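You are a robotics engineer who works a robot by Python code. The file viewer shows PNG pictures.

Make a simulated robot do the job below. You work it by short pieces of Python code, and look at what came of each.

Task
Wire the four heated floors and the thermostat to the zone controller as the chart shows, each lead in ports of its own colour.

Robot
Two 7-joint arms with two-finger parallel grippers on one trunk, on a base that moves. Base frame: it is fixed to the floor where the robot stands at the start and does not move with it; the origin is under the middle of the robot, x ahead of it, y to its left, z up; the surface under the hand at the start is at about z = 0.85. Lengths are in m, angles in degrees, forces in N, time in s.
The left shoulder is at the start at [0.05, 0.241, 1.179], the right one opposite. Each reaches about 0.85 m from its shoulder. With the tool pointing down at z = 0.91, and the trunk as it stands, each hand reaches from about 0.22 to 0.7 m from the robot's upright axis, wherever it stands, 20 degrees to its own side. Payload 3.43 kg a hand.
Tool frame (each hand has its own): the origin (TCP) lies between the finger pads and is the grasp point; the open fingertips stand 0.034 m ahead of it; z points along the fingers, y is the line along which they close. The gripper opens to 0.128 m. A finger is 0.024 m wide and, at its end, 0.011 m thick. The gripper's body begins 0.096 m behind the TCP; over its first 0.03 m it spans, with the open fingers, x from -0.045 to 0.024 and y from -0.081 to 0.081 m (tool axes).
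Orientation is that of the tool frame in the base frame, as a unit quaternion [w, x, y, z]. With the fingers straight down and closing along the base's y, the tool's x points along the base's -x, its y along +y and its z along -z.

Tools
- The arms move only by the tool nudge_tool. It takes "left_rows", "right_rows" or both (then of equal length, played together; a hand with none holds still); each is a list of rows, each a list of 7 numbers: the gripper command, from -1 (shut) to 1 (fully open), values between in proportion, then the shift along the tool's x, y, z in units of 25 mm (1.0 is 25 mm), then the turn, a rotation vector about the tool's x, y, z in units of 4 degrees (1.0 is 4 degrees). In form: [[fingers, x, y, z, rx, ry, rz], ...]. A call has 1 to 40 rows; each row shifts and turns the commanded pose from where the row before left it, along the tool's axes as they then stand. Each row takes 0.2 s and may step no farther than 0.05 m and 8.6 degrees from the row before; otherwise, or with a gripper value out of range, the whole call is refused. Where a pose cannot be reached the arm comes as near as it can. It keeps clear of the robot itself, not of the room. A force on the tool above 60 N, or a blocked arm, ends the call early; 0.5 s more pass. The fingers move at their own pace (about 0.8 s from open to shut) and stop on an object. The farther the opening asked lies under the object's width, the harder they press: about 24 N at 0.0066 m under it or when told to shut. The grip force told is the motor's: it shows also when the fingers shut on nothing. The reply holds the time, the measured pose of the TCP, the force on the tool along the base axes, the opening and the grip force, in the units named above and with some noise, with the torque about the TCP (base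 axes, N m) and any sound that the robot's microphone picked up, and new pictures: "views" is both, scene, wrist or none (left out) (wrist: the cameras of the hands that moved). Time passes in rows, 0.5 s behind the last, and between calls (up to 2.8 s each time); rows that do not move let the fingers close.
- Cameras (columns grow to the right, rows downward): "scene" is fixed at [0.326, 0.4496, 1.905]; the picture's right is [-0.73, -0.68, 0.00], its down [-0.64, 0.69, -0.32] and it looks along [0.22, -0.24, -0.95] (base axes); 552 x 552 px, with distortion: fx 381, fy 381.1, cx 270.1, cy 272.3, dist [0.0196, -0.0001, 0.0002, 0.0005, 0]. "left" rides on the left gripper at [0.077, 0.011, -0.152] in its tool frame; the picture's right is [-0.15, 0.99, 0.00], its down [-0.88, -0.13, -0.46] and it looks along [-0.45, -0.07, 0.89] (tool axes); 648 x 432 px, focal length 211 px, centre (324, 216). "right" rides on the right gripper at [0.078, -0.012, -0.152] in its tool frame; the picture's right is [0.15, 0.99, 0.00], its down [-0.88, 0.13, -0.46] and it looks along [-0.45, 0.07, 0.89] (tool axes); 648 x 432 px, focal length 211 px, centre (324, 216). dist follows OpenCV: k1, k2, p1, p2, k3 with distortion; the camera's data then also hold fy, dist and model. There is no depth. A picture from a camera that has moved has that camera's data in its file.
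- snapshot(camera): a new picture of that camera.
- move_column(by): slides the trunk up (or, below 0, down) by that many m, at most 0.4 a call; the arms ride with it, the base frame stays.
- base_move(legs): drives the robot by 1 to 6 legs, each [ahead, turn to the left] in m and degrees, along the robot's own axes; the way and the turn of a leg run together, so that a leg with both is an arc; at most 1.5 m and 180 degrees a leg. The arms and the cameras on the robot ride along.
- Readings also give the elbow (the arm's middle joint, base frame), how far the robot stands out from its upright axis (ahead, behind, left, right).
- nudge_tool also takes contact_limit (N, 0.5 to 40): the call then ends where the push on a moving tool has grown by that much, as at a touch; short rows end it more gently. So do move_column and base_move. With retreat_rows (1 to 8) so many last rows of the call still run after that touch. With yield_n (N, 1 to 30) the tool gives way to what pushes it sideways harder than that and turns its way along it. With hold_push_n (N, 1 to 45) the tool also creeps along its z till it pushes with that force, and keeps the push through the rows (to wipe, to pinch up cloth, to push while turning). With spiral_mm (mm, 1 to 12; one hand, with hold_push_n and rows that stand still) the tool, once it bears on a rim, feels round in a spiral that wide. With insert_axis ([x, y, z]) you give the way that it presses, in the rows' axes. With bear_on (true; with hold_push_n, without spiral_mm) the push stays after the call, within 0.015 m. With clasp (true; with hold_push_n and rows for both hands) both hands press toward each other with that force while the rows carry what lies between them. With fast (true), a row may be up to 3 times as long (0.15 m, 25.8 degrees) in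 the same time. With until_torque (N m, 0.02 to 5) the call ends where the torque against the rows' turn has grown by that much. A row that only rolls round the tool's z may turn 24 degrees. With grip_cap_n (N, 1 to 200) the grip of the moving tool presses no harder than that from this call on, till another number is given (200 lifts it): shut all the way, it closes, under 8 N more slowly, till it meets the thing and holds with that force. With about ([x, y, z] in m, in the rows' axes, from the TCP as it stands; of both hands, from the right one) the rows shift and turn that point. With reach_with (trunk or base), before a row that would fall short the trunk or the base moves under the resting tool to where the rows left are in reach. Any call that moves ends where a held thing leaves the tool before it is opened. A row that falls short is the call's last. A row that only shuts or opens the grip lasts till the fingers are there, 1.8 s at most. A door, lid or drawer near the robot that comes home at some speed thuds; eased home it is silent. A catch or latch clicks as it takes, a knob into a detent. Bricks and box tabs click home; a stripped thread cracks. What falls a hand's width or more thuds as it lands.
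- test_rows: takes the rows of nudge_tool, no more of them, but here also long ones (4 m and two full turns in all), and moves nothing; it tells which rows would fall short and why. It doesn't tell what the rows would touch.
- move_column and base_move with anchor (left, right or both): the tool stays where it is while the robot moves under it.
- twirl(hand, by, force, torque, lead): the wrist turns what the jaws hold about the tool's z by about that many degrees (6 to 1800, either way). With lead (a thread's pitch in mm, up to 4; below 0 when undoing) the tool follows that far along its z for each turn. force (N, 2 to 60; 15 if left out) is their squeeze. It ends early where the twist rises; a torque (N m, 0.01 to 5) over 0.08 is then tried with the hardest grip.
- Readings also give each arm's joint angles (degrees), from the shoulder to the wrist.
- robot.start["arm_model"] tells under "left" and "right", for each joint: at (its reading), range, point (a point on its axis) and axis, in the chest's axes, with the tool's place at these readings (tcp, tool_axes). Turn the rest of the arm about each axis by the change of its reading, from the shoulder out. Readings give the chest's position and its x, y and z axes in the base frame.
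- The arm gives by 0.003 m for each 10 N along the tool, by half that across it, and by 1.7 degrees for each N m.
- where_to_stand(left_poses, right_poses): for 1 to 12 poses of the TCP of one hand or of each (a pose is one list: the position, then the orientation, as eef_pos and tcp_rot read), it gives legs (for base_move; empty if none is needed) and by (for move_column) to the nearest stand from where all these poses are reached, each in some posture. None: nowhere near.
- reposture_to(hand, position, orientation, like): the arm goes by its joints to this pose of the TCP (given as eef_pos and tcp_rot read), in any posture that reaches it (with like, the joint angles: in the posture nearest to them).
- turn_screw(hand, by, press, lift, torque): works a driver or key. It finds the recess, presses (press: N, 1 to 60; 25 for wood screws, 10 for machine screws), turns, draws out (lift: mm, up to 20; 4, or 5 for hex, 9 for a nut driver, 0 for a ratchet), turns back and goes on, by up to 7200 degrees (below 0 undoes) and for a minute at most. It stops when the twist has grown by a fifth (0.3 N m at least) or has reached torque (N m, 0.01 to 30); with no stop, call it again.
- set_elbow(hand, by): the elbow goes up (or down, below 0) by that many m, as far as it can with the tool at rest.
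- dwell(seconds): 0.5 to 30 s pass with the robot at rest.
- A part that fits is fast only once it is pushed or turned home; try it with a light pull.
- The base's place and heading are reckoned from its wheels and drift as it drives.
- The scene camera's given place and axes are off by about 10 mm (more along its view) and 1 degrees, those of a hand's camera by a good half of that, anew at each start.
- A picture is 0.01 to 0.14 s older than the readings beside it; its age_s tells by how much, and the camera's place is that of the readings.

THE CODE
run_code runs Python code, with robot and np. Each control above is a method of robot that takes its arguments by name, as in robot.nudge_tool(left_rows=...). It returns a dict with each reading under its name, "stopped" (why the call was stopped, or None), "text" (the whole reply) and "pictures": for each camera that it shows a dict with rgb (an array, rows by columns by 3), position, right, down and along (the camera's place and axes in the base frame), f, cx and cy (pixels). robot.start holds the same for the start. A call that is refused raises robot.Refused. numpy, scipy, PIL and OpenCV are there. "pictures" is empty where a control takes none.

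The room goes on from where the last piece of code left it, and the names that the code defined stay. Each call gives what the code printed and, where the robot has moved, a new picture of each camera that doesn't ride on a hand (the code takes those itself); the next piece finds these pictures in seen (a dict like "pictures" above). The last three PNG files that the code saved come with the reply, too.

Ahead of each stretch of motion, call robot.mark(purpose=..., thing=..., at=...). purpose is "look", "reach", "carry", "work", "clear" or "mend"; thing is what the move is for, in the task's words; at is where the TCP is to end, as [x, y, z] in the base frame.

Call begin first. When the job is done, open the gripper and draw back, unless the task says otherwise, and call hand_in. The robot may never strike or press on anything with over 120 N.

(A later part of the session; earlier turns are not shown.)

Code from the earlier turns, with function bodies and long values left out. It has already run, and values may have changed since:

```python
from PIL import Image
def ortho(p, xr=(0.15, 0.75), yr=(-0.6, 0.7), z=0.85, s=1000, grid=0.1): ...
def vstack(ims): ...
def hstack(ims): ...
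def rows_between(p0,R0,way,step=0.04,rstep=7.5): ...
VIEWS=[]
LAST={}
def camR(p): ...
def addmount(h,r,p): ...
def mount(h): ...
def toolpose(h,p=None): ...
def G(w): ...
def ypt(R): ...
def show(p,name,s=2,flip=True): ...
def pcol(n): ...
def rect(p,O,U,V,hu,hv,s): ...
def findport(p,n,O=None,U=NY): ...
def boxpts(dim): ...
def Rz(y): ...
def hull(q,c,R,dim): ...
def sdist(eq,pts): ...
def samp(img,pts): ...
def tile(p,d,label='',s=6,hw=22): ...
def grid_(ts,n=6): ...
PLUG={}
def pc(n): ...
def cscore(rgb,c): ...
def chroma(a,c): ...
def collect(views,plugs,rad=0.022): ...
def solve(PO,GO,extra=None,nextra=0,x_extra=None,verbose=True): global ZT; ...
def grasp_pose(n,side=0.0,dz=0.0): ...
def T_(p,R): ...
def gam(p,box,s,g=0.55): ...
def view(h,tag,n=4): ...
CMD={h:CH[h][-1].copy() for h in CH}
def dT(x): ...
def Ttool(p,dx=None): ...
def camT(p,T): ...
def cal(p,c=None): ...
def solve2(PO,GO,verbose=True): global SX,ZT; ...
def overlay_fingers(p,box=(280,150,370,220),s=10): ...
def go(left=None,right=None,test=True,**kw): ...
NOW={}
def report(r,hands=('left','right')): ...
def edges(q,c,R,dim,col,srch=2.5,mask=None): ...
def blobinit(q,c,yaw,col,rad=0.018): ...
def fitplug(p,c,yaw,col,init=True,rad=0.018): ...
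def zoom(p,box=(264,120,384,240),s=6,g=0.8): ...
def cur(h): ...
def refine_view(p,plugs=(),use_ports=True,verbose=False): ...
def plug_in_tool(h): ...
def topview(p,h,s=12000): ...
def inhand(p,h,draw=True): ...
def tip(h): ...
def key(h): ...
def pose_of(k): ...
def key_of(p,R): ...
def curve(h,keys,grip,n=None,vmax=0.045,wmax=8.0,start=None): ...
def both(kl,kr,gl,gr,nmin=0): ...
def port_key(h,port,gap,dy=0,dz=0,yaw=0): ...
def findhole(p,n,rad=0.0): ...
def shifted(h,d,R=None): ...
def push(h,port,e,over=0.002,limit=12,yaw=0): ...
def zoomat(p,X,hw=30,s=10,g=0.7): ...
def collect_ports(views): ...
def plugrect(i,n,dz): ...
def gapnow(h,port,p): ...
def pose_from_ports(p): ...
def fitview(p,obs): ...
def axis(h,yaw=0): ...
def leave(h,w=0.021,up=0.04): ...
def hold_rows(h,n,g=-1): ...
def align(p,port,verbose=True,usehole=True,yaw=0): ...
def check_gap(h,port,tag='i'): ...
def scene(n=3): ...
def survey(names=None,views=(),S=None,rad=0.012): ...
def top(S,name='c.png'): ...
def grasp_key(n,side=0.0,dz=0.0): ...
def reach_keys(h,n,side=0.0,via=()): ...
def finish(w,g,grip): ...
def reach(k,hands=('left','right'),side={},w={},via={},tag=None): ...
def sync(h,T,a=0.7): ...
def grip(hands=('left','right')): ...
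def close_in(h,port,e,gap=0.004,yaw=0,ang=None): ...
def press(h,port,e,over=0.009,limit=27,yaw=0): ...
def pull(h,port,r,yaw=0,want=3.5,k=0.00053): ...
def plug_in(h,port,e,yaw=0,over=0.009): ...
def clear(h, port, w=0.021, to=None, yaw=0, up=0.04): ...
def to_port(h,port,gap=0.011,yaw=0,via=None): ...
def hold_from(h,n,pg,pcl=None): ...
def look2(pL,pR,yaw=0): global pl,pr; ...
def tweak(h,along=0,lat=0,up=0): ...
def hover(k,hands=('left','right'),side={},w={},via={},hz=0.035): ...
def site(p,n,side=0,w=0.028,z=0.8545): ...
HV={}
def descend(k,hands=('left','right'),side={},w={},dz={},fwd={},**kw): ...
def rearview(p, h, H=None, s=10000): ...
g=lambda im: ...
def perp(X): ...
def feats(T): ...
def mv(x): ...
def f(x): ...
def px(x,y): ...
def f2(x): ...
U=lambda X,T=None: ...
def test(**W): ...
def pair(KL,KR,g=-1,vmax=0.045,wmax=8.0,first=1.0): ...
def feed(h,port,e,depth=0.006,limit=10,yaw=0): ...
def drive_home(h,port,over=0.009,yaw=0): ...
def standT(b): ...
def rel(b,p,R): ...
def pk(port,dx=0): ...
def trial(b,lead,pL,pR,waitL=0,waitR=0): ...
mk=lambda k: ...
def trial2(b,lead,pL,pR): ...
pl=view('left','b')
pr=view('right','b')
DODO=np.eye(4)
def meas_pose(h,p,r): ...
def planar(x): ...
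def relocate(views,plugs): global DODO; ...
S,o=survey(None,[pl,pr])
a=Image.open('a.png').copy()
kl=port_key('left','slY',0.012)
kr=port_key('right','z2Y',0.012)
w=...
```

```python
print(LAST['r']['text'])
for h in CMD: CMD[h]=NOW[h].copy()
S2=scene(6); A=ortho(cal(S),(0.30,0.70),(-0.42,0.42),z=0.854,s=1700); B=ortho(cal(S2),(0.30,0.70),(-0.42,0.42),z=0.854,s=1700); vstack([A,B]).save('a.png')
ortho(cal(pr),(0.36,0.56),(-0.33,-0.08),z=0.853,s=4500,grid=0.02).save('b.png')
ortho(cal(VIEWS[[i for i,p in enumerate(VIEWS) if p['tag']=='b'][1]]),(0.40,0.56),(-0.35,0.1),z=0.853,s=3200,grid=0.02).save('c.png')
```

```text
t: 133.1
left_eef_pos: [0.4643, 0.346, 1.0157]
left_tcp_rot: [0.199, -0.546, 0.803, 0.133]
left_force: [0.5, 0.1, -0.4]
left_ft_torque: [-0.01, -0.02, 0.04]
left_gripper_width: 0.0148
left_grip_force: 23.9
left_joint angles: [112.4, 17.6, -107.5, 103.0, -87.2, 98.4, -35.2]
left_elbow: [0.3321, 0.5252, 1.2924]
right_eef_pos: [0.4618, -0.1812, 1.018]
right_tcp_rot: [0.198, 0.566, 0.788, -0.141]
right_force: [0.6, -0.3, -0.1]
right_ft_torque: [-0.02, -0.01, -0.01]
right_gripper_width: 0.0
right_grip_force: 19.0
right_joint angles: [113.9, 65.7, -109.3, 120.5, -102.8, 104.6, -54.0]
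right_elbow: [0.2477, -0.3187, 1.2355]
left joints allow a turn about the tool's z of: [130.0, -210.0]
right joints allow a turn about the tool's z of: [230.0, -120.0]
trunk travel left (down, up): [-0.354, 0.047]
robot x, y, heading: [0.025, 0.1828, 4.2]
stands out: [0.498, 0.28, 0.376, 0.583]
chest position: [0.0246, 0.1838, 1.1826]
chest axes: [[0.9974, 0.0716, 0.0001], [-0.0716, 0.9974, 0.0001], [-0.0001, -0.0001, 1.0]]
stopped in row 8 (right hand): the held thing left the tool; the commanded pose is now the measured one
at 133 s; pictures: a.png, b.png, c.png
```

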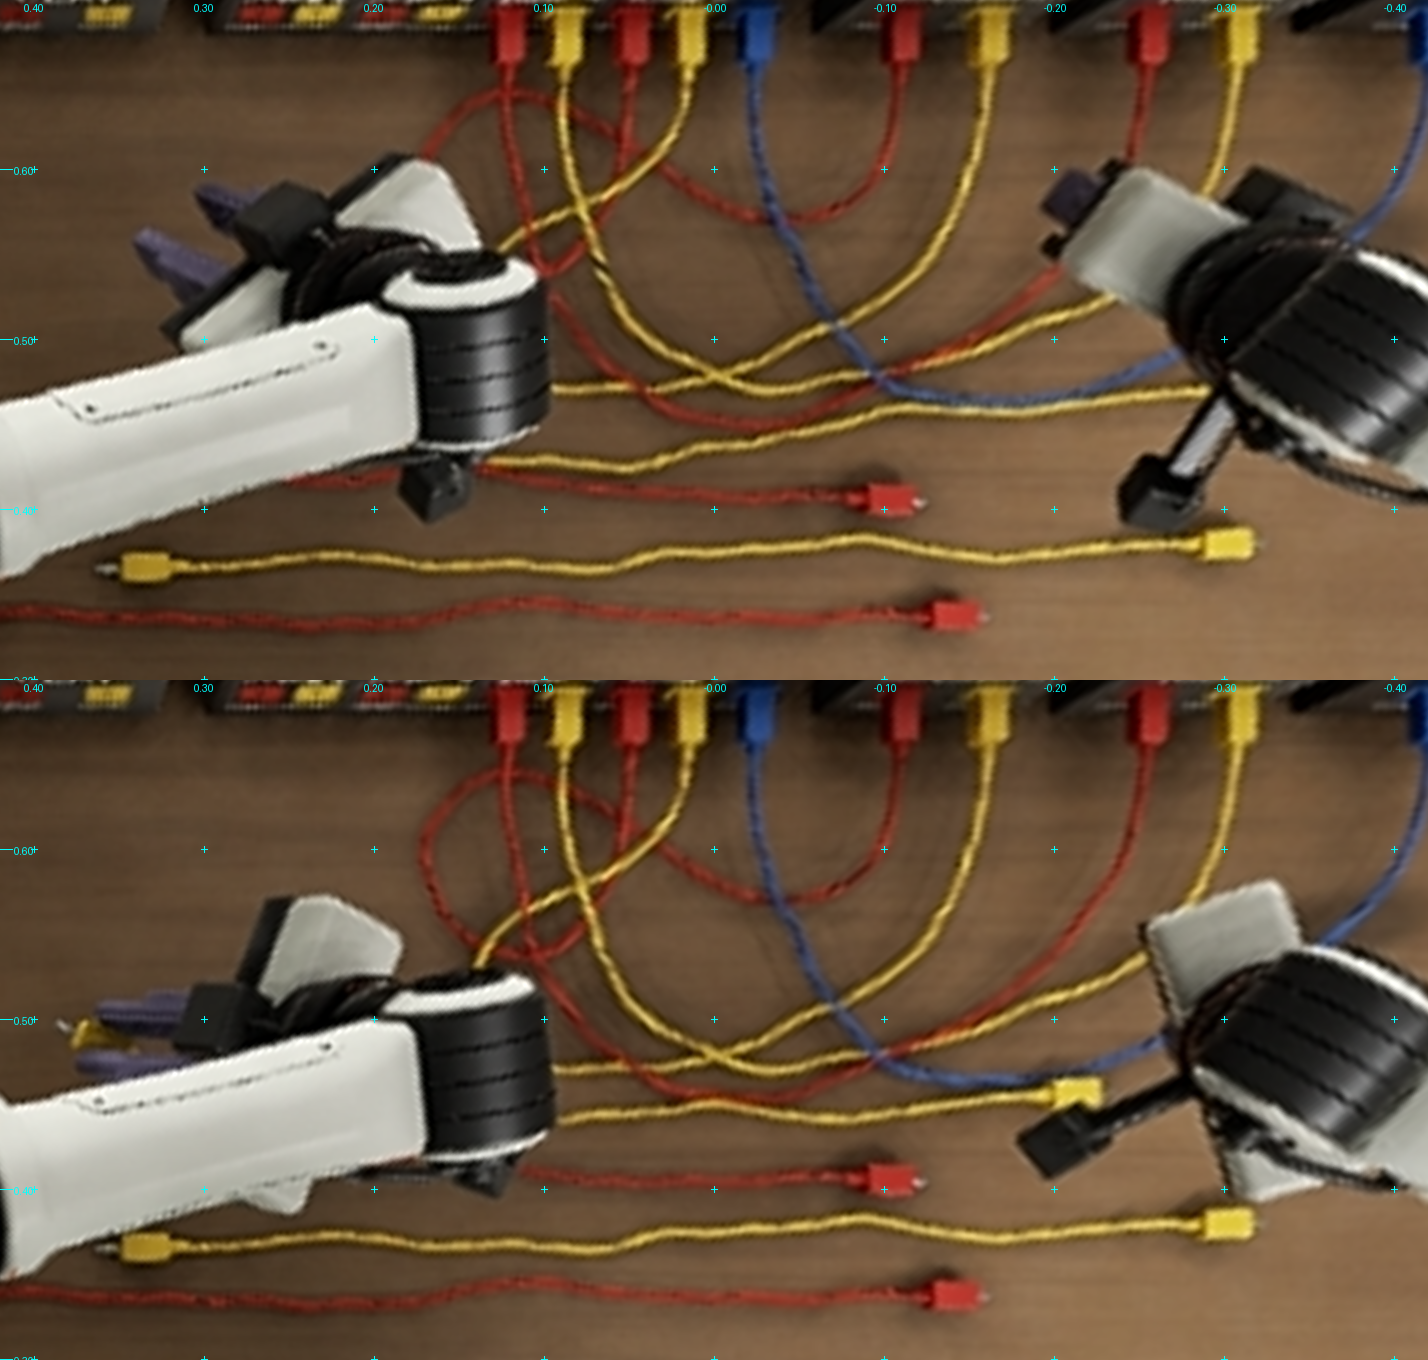

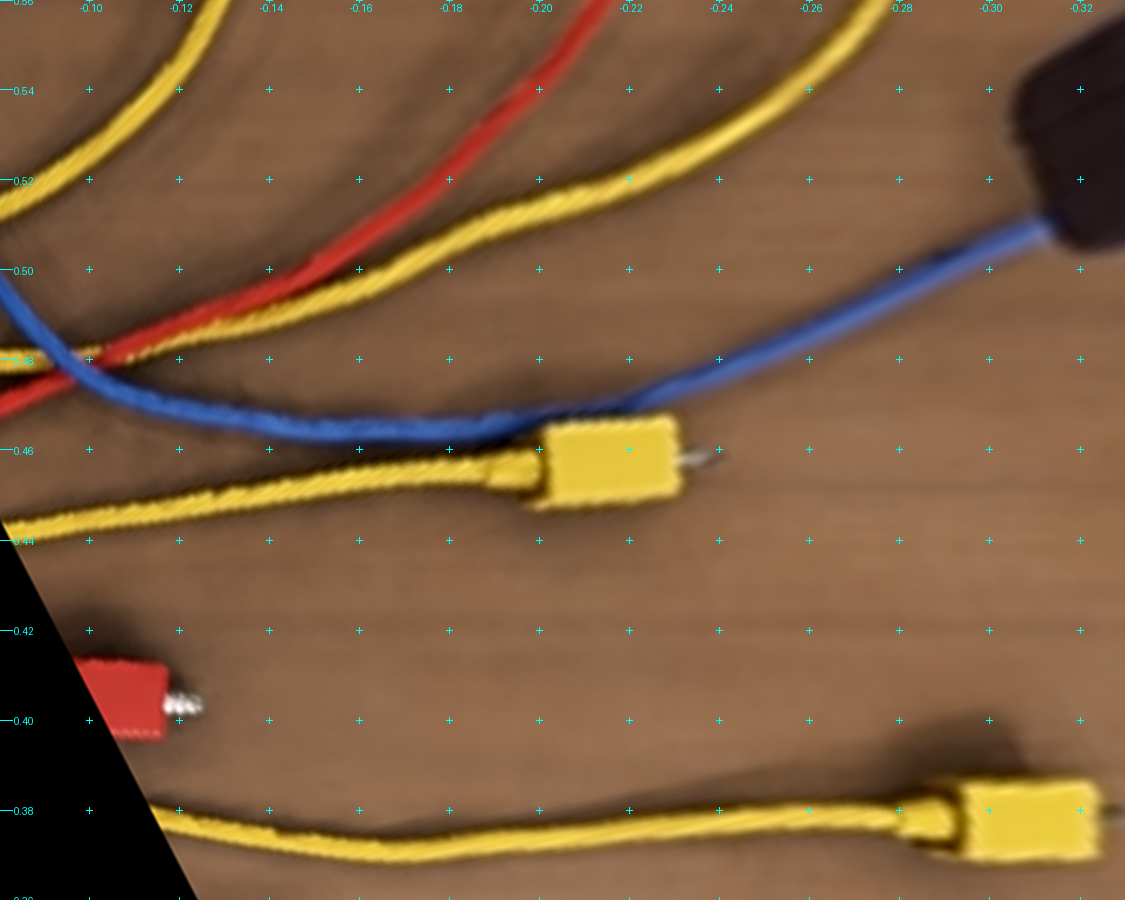

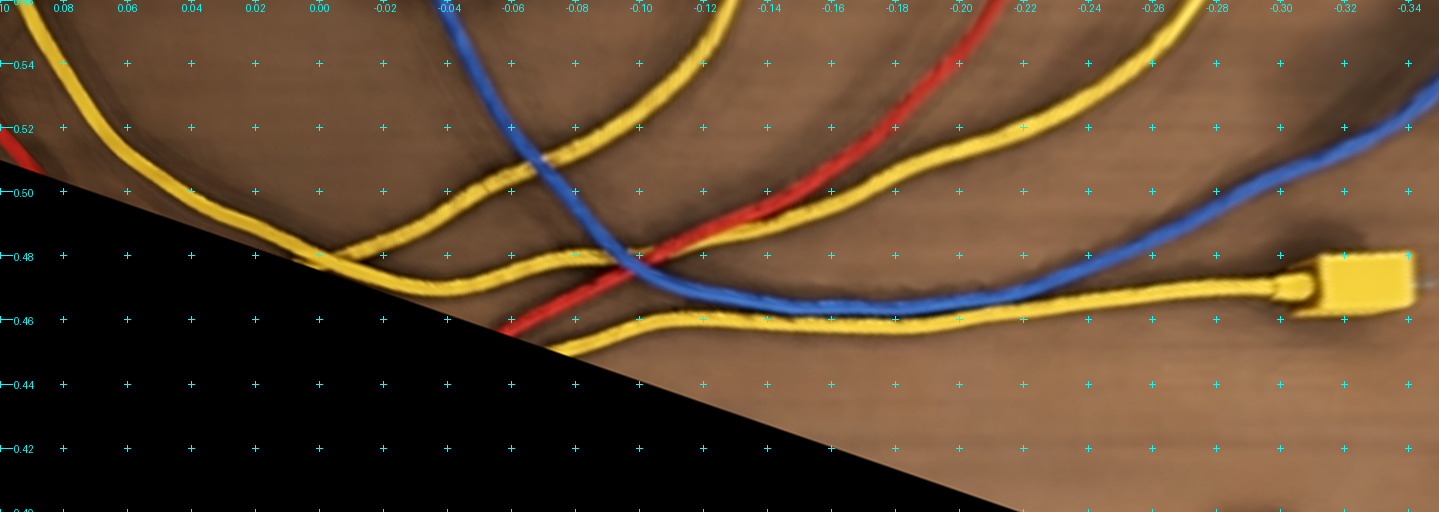

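```python
robot.mark(purpose='mend',thing='yellow lead: lay it down clear to grip both plugs anew',at=[0.470,0.519,0.895])
sync('left',Ttool(pl),1.0)
L=curve('left',[[0.470,0.405,0.89,77]],-1,n=4); Rr=curve('right',[[0.455,-0.15,0.96,-80]],G(0.024),n=4)
go(left=L,right=Rr)
print(view('left','m')['w']); a=zoom(VIEWS[-1],s=5)
r=go(left=curve('left',[[0.473,0.50,0.876,81],[0.474,0.535,0.8655,82]],-1,n=6),contact_limit=4)
pl=view('left','m'); pr=view('right','m'); hstack([a,zoom(pl,s=5)]).save('a.png'); show(pr,'b.png'); S=scene(); top(S)
```

```text
t 134.5 stopped: None chest [0.0246, 0.1841, 1.1826]
  left [0.4684 0.3897 0.9193] -cmd [ 2.   0.3 -0.7] [76.93 27.73  0.08] F [0.6, -0.5, -0.4] w 0.0148 g 23.9 q [102, 19, -115, 100, -95, 92, -29]
  right [ 0.4521 -0.1357  0.9882] -cmd [-0.1 -1.4 -1.8] [-79.61  28.25  -0.09] F [0.1, 0.8, -0.1] w 0.024 g 0.1 q [109, 58, -109, 120, -100, 105, -37]
0.0148
t 140.1 stopped: None chest [0.0256, 0.182, 1.1841]
  left [0.4734 0.5178 0.8961] -cmd [ 1.6 -1.4  0.5] [81.51 27.69 -0.18] F [-1.1, -1.2, 2.5] w 0.0148 g 23.7 q [103, 37, -122, 103, -102, 86, -37]
at 140 s; pictures: scene, a.png, b.png, c.png
```

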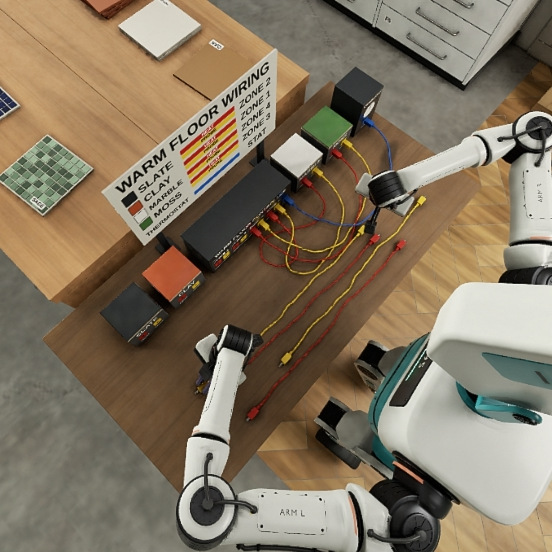

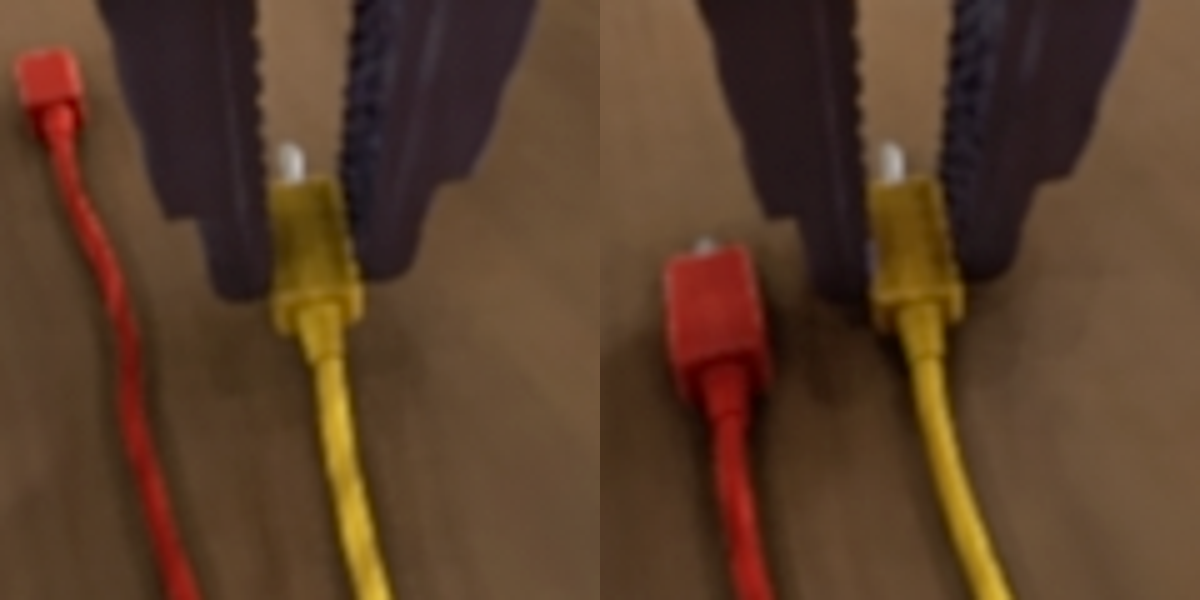

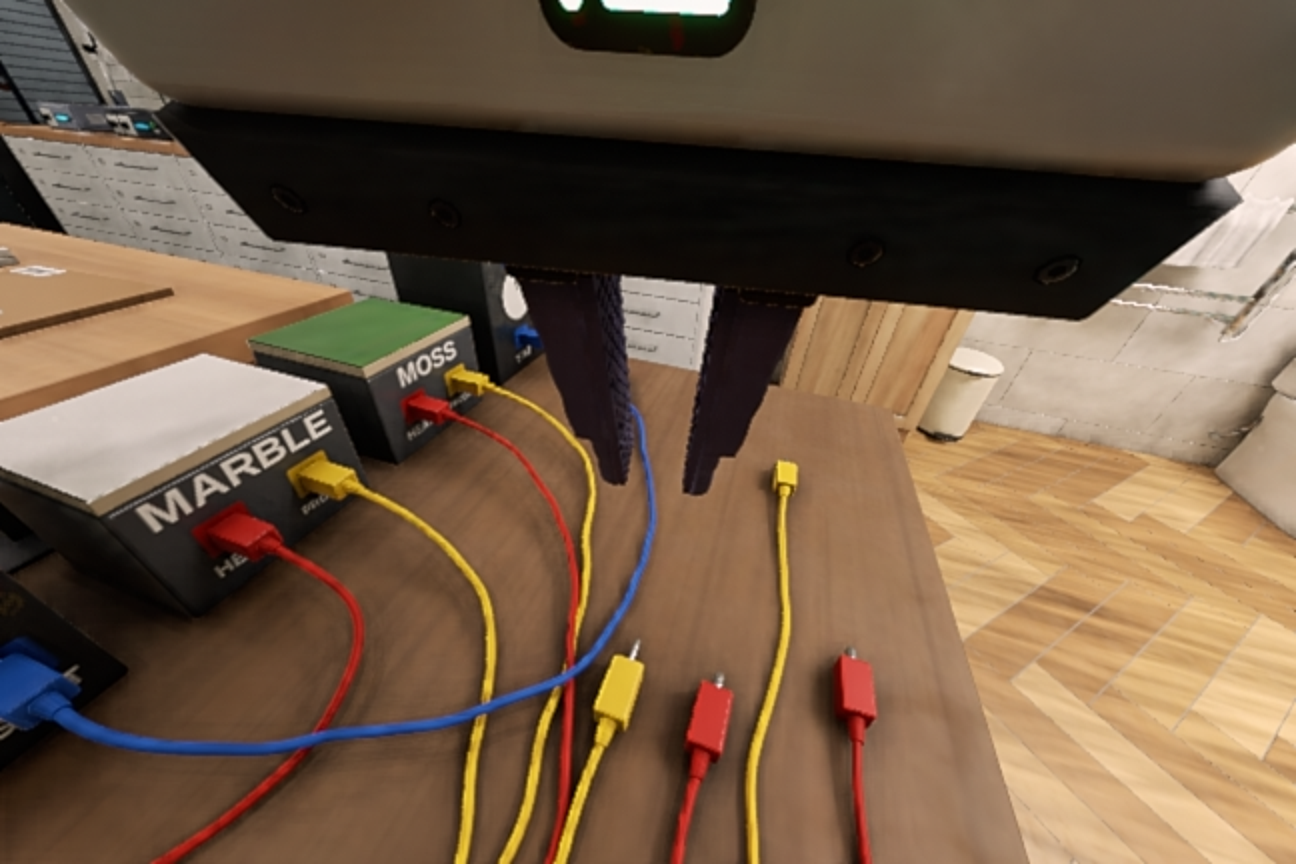

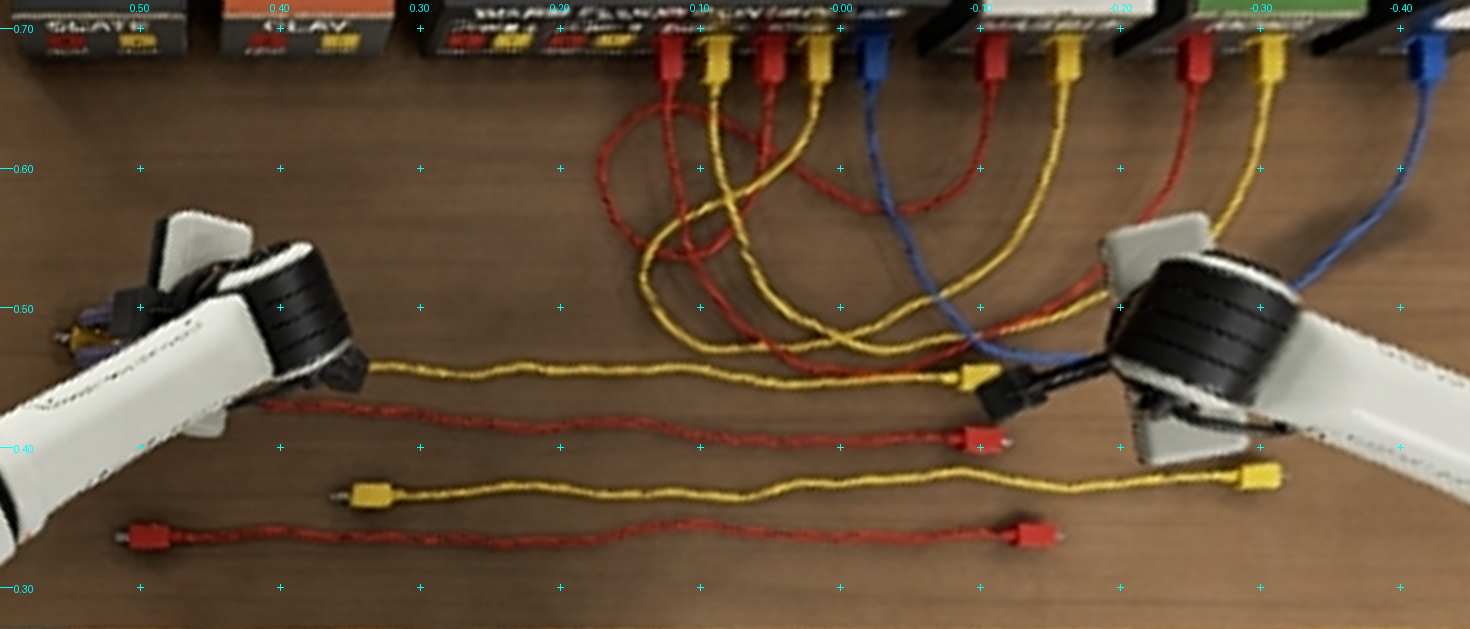

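```python
go(left=[(*cur('left'),G(0.026),1)])
pl=view('left','m'); fitview(pl,pose_from_ports(pl)); pr=view('right','m')
for n,p,xy,yaw in (('5L',pl,(0.474,0.536),82),('5R',pr,(0.45,-0.098),-90)):
    PLUG[n]['xy']=np.array(xy); PLUG[n]['yaw']=yaw
    for it in range(2):
        d=fitplug(p,pc(n),PLUG[n]['yaw'],'Y',rad=0.012); print(n,d['c'],d['yaw'],d['rms'],d['cov']); PLUG[n]['xy']=d['c'][:2]; PLUG[n]['yaw']=d['yaw']
hstack([zoom(pl,s=4),site(pl,'5L',0,0.026),site(pr,'5R',0,0.022)]).save('a.png')
```

```text
t 140.9 stopped: None chest [0.0259, 0.1823, 1.1839]
  left [0.4734 0.5198 0.8946] -cmd [ 1.6  0.6 -0.9] [81.59 28.08  0.29] F [0.2, 0.3, -0.1] w 0.0261 g 0.0 q [103, 37, -122, 102, -102, 86, -37]
5L [0.4739 0.5343 0.8592] 86.48346958221259 0.4097215829924916 0.7095729566732182
5L [0.4739 0.5343 0.8592] 86.45976555123016 0.4146244749431922 0.6980606006899512
5R [ 0.4489 -0.0992  0.8592] -91.1182025416461 0.33896645183948426 0.7790664717812091
5R [ 0.4488 -0.0992  0.8592] -90.9963652076669 0.33174836446066425 0.7591875500175421
at 141 s; pictures: scene, a.png
```

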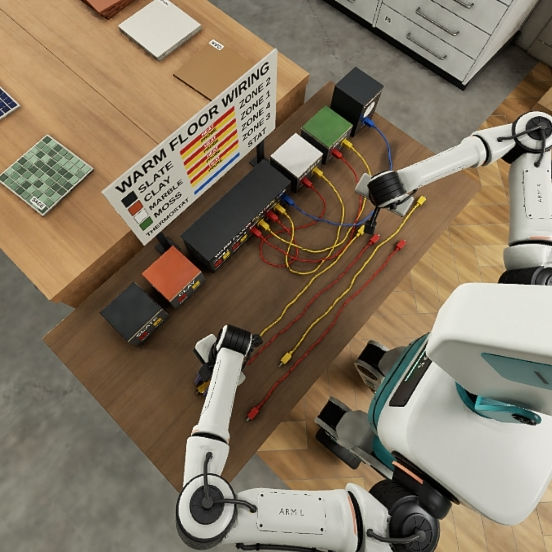

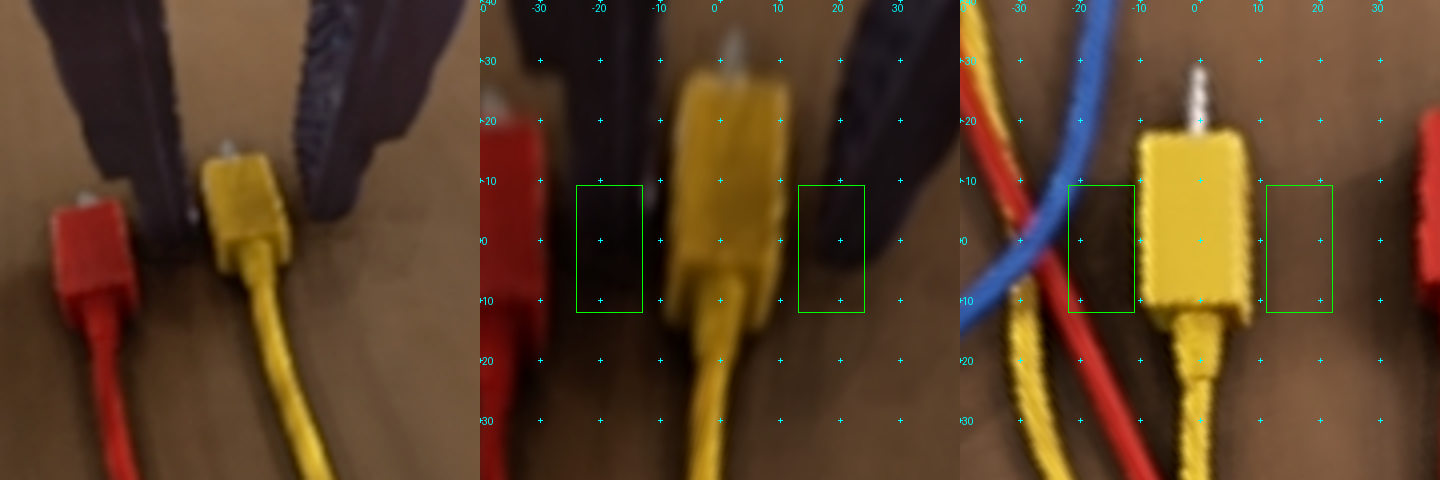

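```python
PLUG['5L']['yaw']=83.5; PLUG['5L']['xy']+=[0.0003,0.0013]
sync('left',Ttool(pl),0.6); sync('right',Ttool(pr),0.6)
gk=grasp_key('5R',side=-0.0007)
robot.mark(purpose='mend',thing='yellow lead: grip both plugs anew',at=pose_of(gk)[0].round(3).tolist())
go(right=curve('right',[gk+[0,-0.006,0.055,1,0],gk+[0,0,0.025,0,0]],G(0.0215),n=4))
HV['right']=view('right','h5'); HV['left']=view('left','h5'); survey(['5R'],[HV['right']])
descend(5,side={'right':-0.0007},w={'left':0.026,'right':0.0215},contact_limit=6)
a=Image.open('a.png').copy()
if not LAST['r']['stopped']:
    grip(); vstack([a,Image.open('a.png')]).save('a.png')
```

```text
t 142.3 stopped: None chest [0.0259, 0.1823, 1.184]
  right [ 0.4486 -0.0831  0.9119] -cmd [ 0.2 -1.3  0.2] [-91.12  27.76  -0.05] F [0.5, 0.3, -0.7] w 0.0218 g 0.1 q [98, 46, -112, 113, -100, 100, -18]
5R | scene - | right [0.8 1.4] 2deg rms 0.31 cov 0.70
t 143.9 stopped: None chest [0.0252, 0.1846, 1.1817]
  left [0.471  0.5182 0.8864] -cmd [-1.2 -0.1 -0.3] [83.45 27.75 -0.17] F [0.4, 0.2, -0.2] w 0.0261 g 0.1 q [102, 36, -122, 102, -102, 86, -35]
  right [ 0.4499 -0.0814  0.8885] -cmd [1.4 0.4 1.8] [-91.1   27.77   0.04] F [-0.9, -0.5, 3.0] w 0.022 g 0.2 q [97, 45, -114, 112, -101, 97, -16]
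left 5L seen-model (array([-0.9, -2.2,  0. ]), 0.36, 0.6) in tool [-2.64 -0.91 31.44] tilt 27.76
right 5R seen-model (array([1.5, 0.9, 0. ]), 0.33, 0.46) in tool [-1.78 -0.09 34.12] tilt 27.77
t 144.6 stopped: None chest [0.0253, 0.1846, 1.1816]
  left [0.4711 0.5188 0.8861] -cmd [-1.1  0.5 -0.6] [83.75 27.74 -0.12] F [0.6, 0.2, -0.3] w 0.0149 g 23.8 q [102, 36, -122, 102, -102, 86, -35]
  right [ 0.4498 -0.0812  0.8881] -cmd [1.4 0.6 1.4] [-91.08  27.86   0.14] F [-0.1, -0.9, 2.3] w 0.0153 g 23.6 q [97, 44, -114, 112, -101, 97, -16]
at 145 s; pictures: scene, a.png
```

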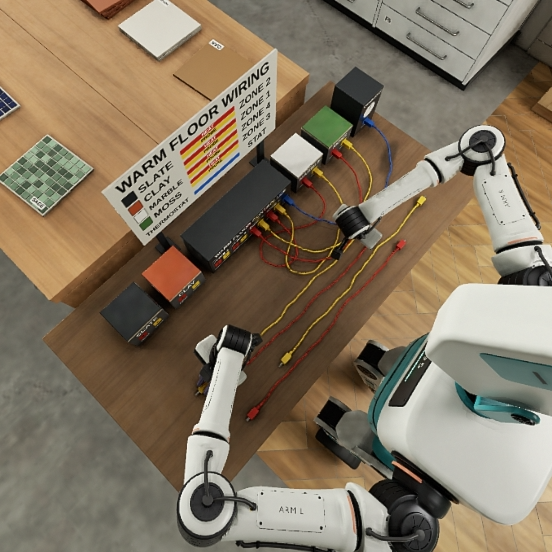

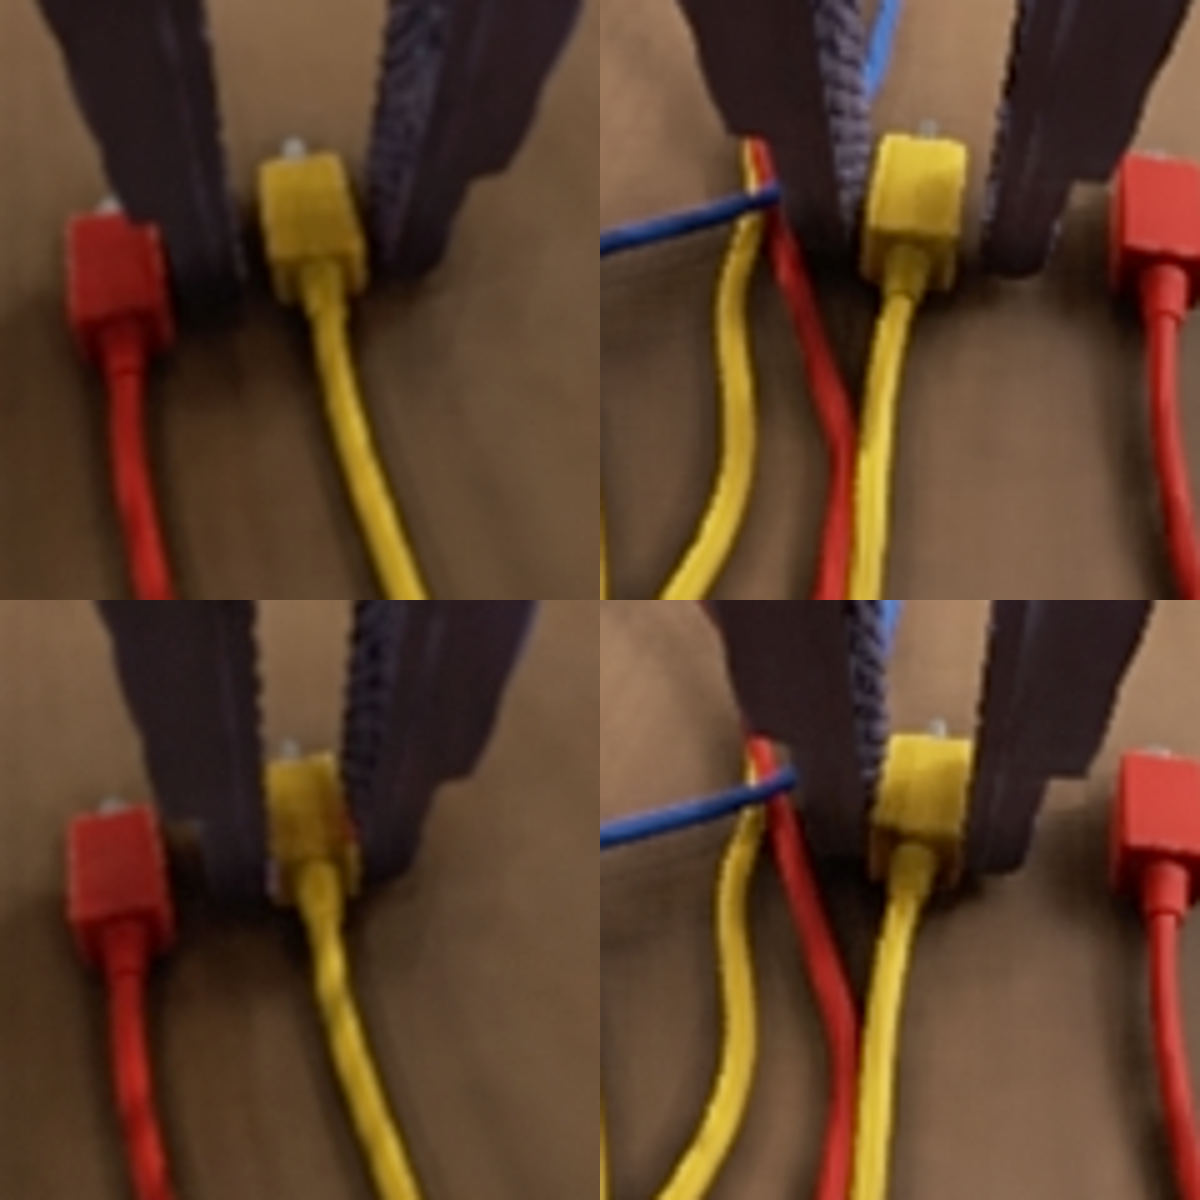

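```python
kl=port_key('left','slY',0.012); kr=port_key('right','z2Y',0.012)
robot.mark(purpose='carry',thing='yellow lead to SLATE PROBE and ZONE 2 PROBE',at=pose_of(kl)[0].round(3).tolist())
w=pair([[0.474,0.528,0.866,83],[0.482,0.515,0.882,78]],[[0.447,-0.088,0.870,-90],[0.438,-0.05,0.892,-83]],first=0)
r=go(**w,contact_limit=7)
pl=view('left','l'); pr=view('right','l'); hstack([zoom(pl,s=5),zoom(pr,s=5)]).save('a.png'); show(pr,'b.png')
```

```text
rows 3 plug spacing [0.632 0.617 0.591 0.567]
t 147.7 stopped: None chest [0.0255, 0.1845, 1.1816]
  left [0.479  0.4991 0.9131] -cmd [ 0.3 -0.3  1. ] [78.23 27.86 -0.13] F [0.0, 0.0, -1.1] w 0.0149 g 24.1 q [105, 35, -120, 103, -101, 88, -39]
  right [ 0.4353 -0.0344  0.9202] -cmd [-0.8 -0.3 -1.8] [-83.05  28.26  -0.06] F [-0.4, -0.1, -1.4] w 0.0153 g 24.0 q [99, 38, -111, 116, -98, 101, -15]
at 148 s; pictures: scene, a.png, b.png
```

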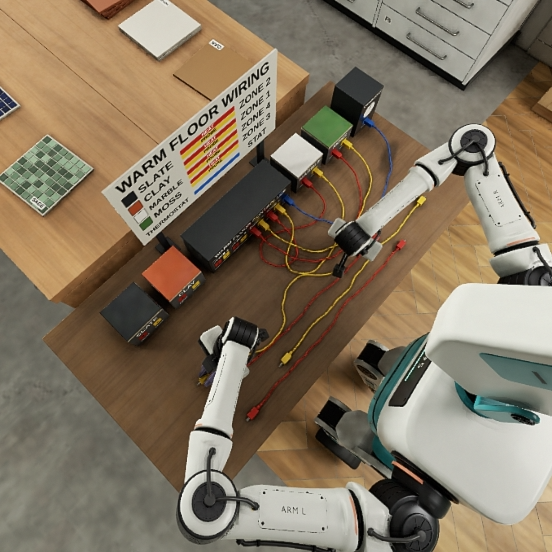

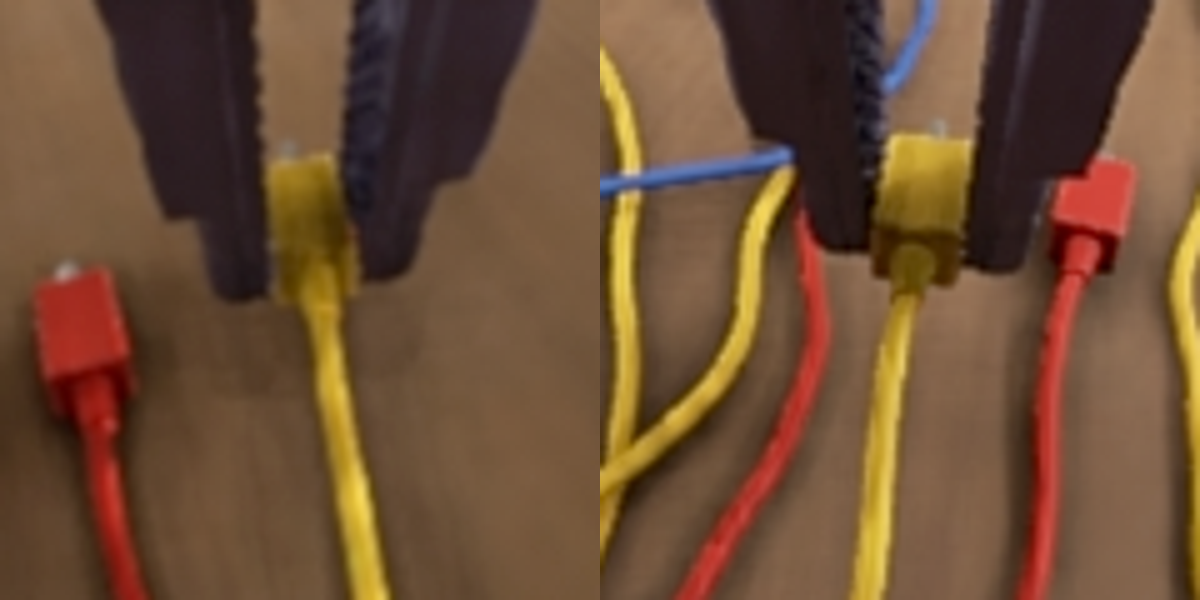

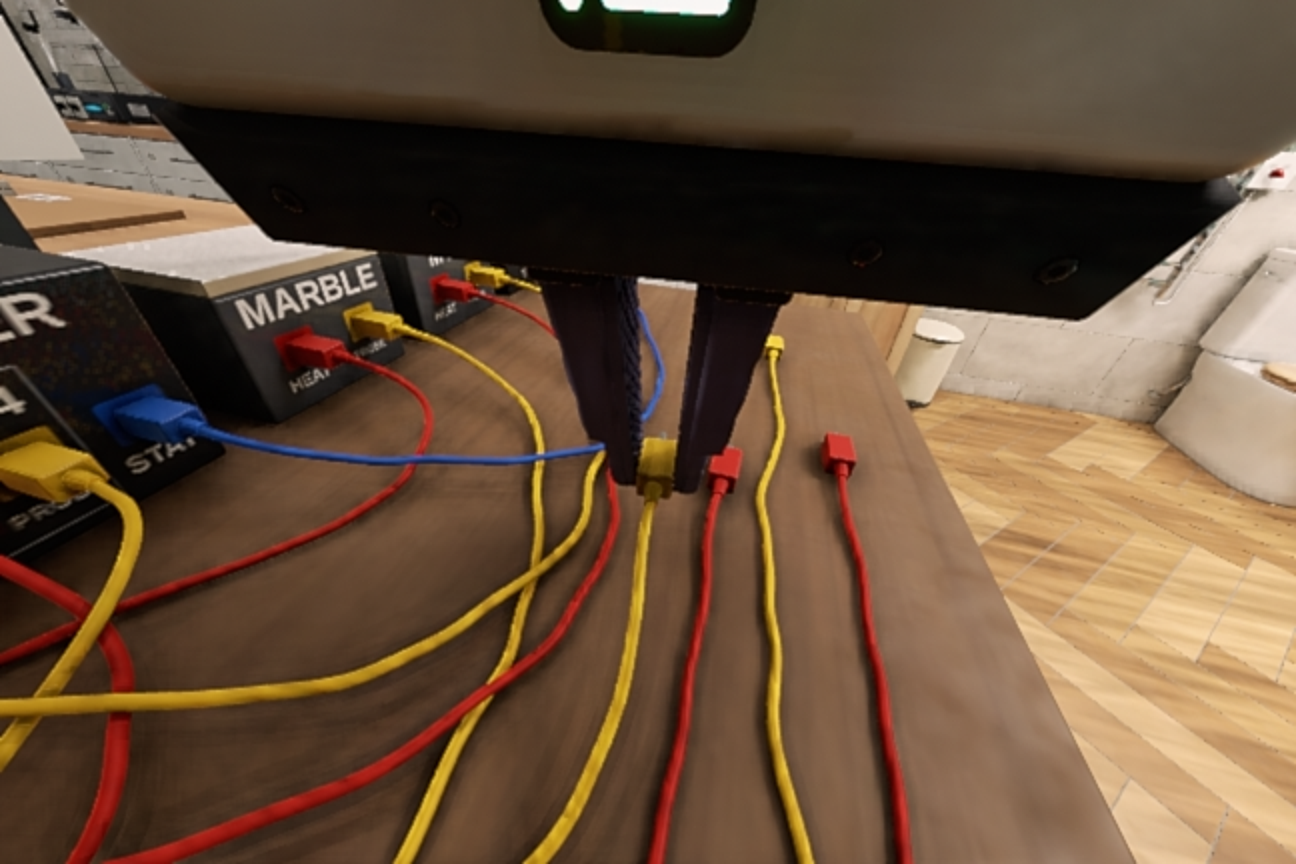

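```python
w=pair([[0.545,0.505,0.915,50],[0.605,0.50,0.915,16],kl+[-0.012,0,0.01,2,0],kl],
       [[0.515,0.02,0.935,-52],[0.595,0.125,0.945,-16],kr+[-0.014,-0.003,0.022,-2,0],kr],first=0)
go(**w)
eL,eR=look2('slY','z2Y')
```

```text
rows 13 plug spacing [0.567 0.556 0.542 0.526 0.506 0.485 0.461 0.436 0.41  0.385 0.361 0.339 0.33  0.328]
t 150.8 stopped: None chest [0.0249, 0.1843, 1.1838]
  left [0.6236 0.4983 0.9186] -cmd [ 0.2 -1.1  0.3] [ 0.13 28.04 -0.1 ] F [-0.3, 0.0, 0.3] w 0.0149 g 23.8 q [102, 43, -118, 88, -101, 49, -133]
  right [0.6212 0.1709 0.9177] -cmd [-2.  -0.4 -2.5] [ 0.02 27.75  0.05] F [-0.2, 0.4, 0.0] w 0.0153 g 23.2 q [95, 17, -107, 85, -112, 68, -100]
left slY seen ['slR', 'clR', 'clY', 'z1R', 'z1Y', 'z2R', 'z2Y'] hole off [ 0.    0.39 -0.  ] dx [ 0.37  1.12  1.27 -0.67  0.23 -0.56] 
  pin-hole mm [-10.69   0.11  -0.78] yaw,pitch,roll [ 0.17 -0.27 -0.08]
right z2Y seen ['slY', 'clR', 'clY', 'z1R', 'z1Y'] hole off [ 0.    0.03 -0.08] dx [ 0.17  1.57 -0.14  0.8   0.02  0.13] 
  pin-hole mm [-13.51   1.18  -2.47] yaw,pitch,roll [-0.01  0.02  0.02]
at 151 s; pictures: scene, a.png, b.png, c.png
```

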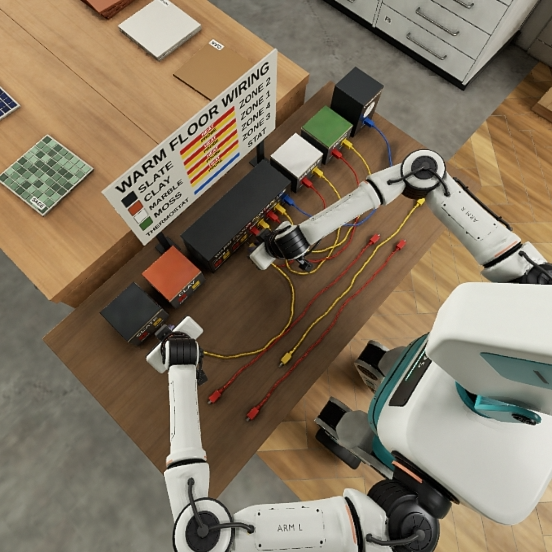

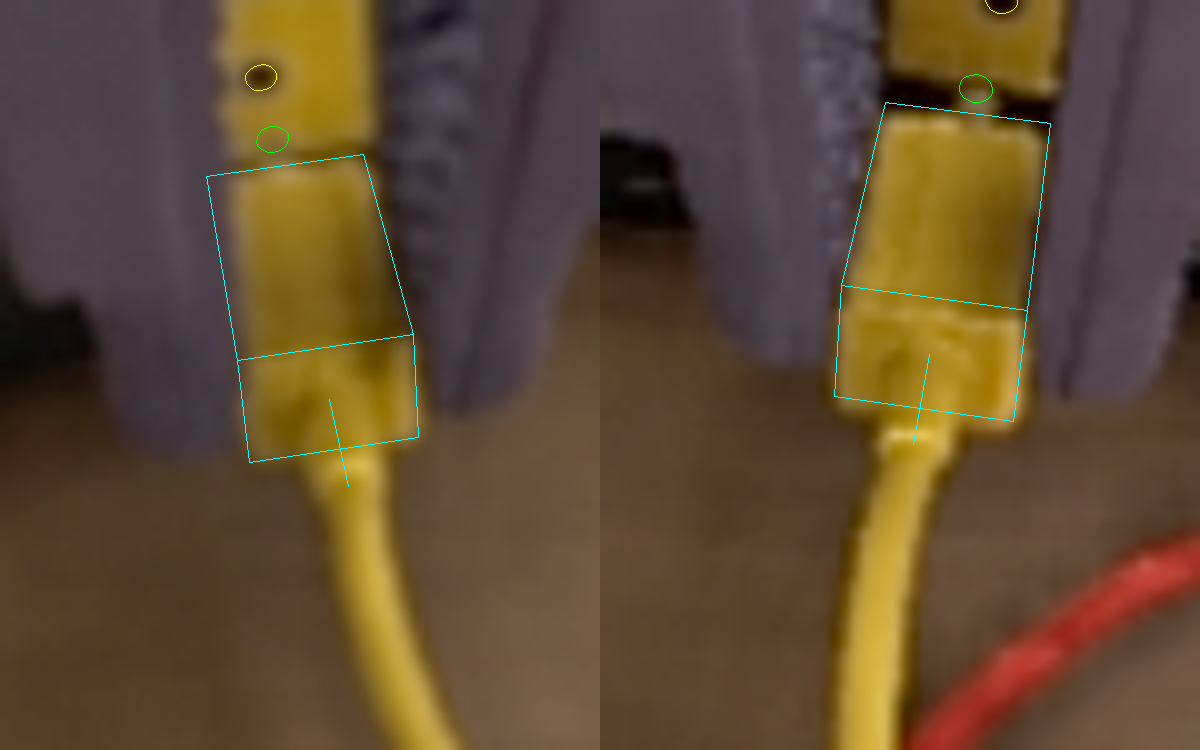

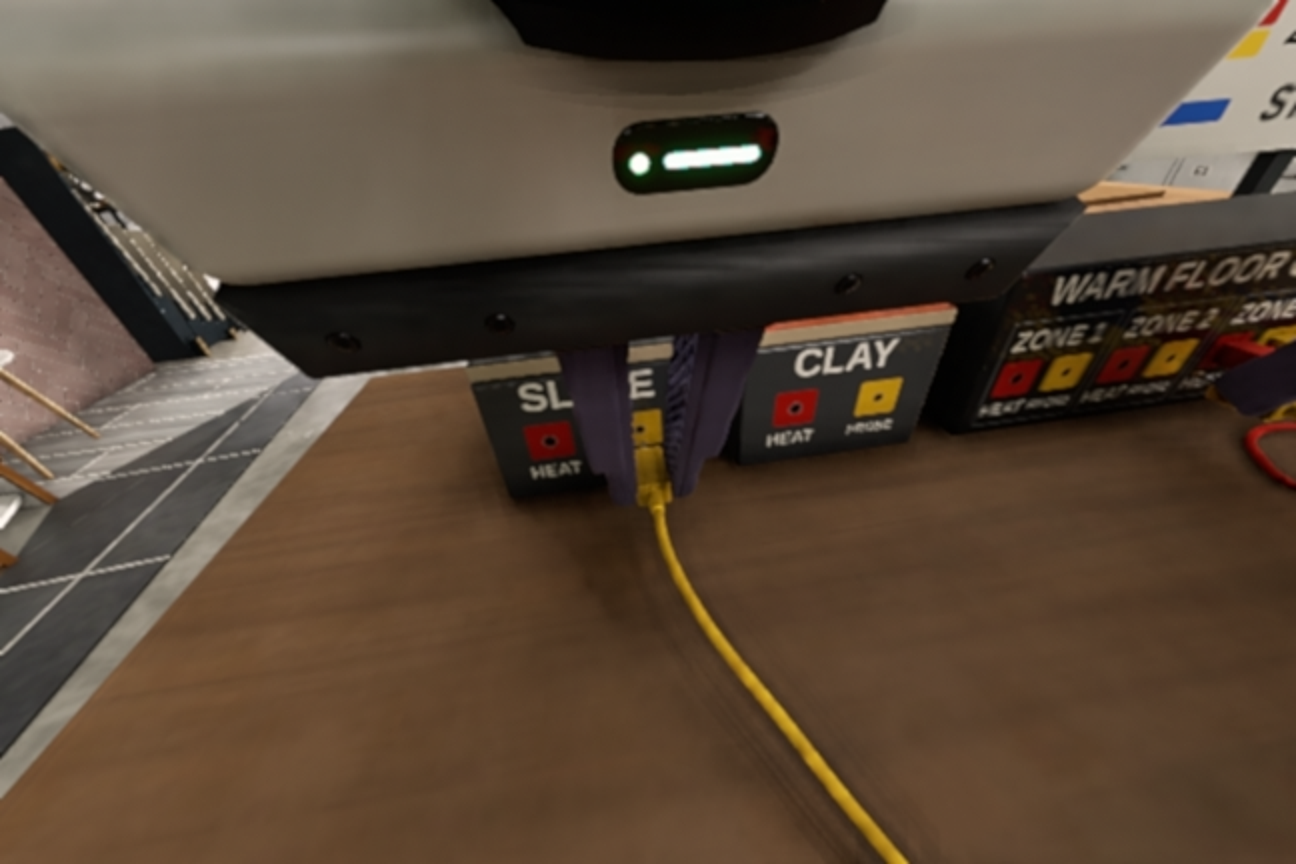

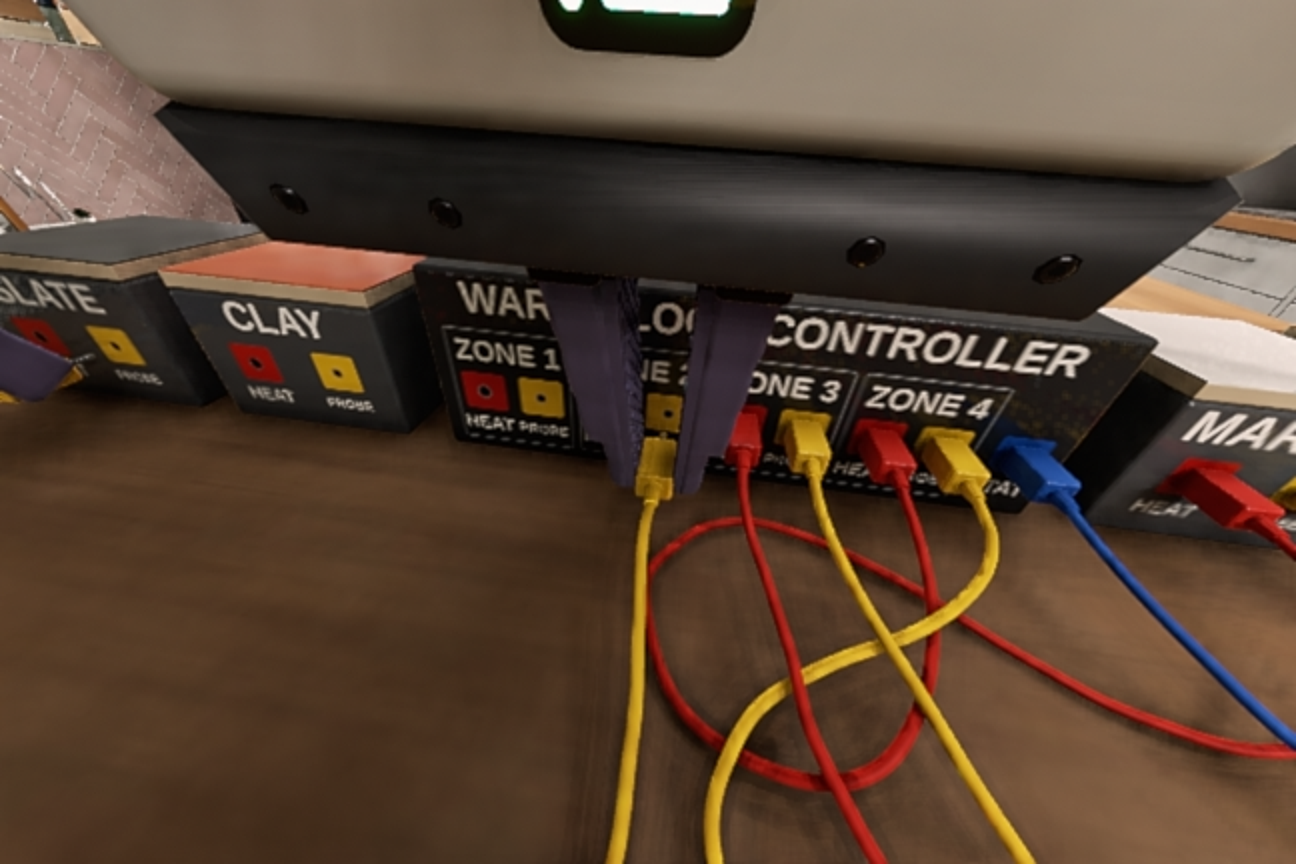

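```python
relocate([pl,pr],[]); tweak('right',-1.0,0,-0.1); tweak('left',-0.4,0,0)
eL,_,I=align(pl,'slY',usehole=False)
ok=plug_in('left','slY',eL); print(ok); zoom(VIEWS[-1]).save('a.png')
```

```text
[(0, 'slR'), (0, 'clR'), (0, 'clY'), (0, 'z1R'), (0, 'z1Y'), (0, 'z2R'), (0, 'z2Y'), (1, 'slY'), (1, 'clR'), (1, 'clY'), (1, 'z1R'), (1, 'z1Y')]
drift [-0.01  1.46 -0.   -0.15] res [-0.6  0.   1.3 -0.8 -1.7 -0.2  0.2 -0.3 -0.1  0.3  0.3  0.6  0.2 -0.2 -1.7 -0.   2.2  0.1  0.7 -0.1 -0.4 -0.1 -0.3  0.2]
left slY seen ['slR', 'clR', 'clY', 'z1R', 'z1Y', 'z2R', 'z2Y'] hole off [ 0.    0.47 -0.  ] dx [ 0.31 -0.24  1.13 -0.49  0.21 -0.49] 
  pin-hole mm [-11.1    0.2   -0.78] yaw,pitch,roll [ 0.16 -0.27 -0.09]
t 152.9 stopped: None chest [0.0236, 0.184, 1.1841]
  >> heard: snap
  left [0.6497 0.5007 0.9188] -cmd [-7.1  0.1 -0.1] [ 0.18 26.95  0.03] F [-17.0, 0.6, 3.5] w 0.0149 g 24.4 q [100, 38, -117, 78, -95, 49, -139]
  plug face - port mm [ 0.67  0.19 -0.17]
t 154.2 stopped: None chest [0.0255, 0.1831, 1.1855]
  left [0.6484 0.501  0.9183] -cmd [ 2.5  0.4 -0.6] [ 0.3  28.21 -0.09] F [4.9, 0.9, -2.2] w 0.0149 g 24.0 q [101, 39, -118, 80, -98, 48, -137]
  mean force [3.96, 0.39, -1.46]
  plug face - port mm [ 0.41  0.23 -0.22]
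True
at 154 s; pictures: scene, a.png
```

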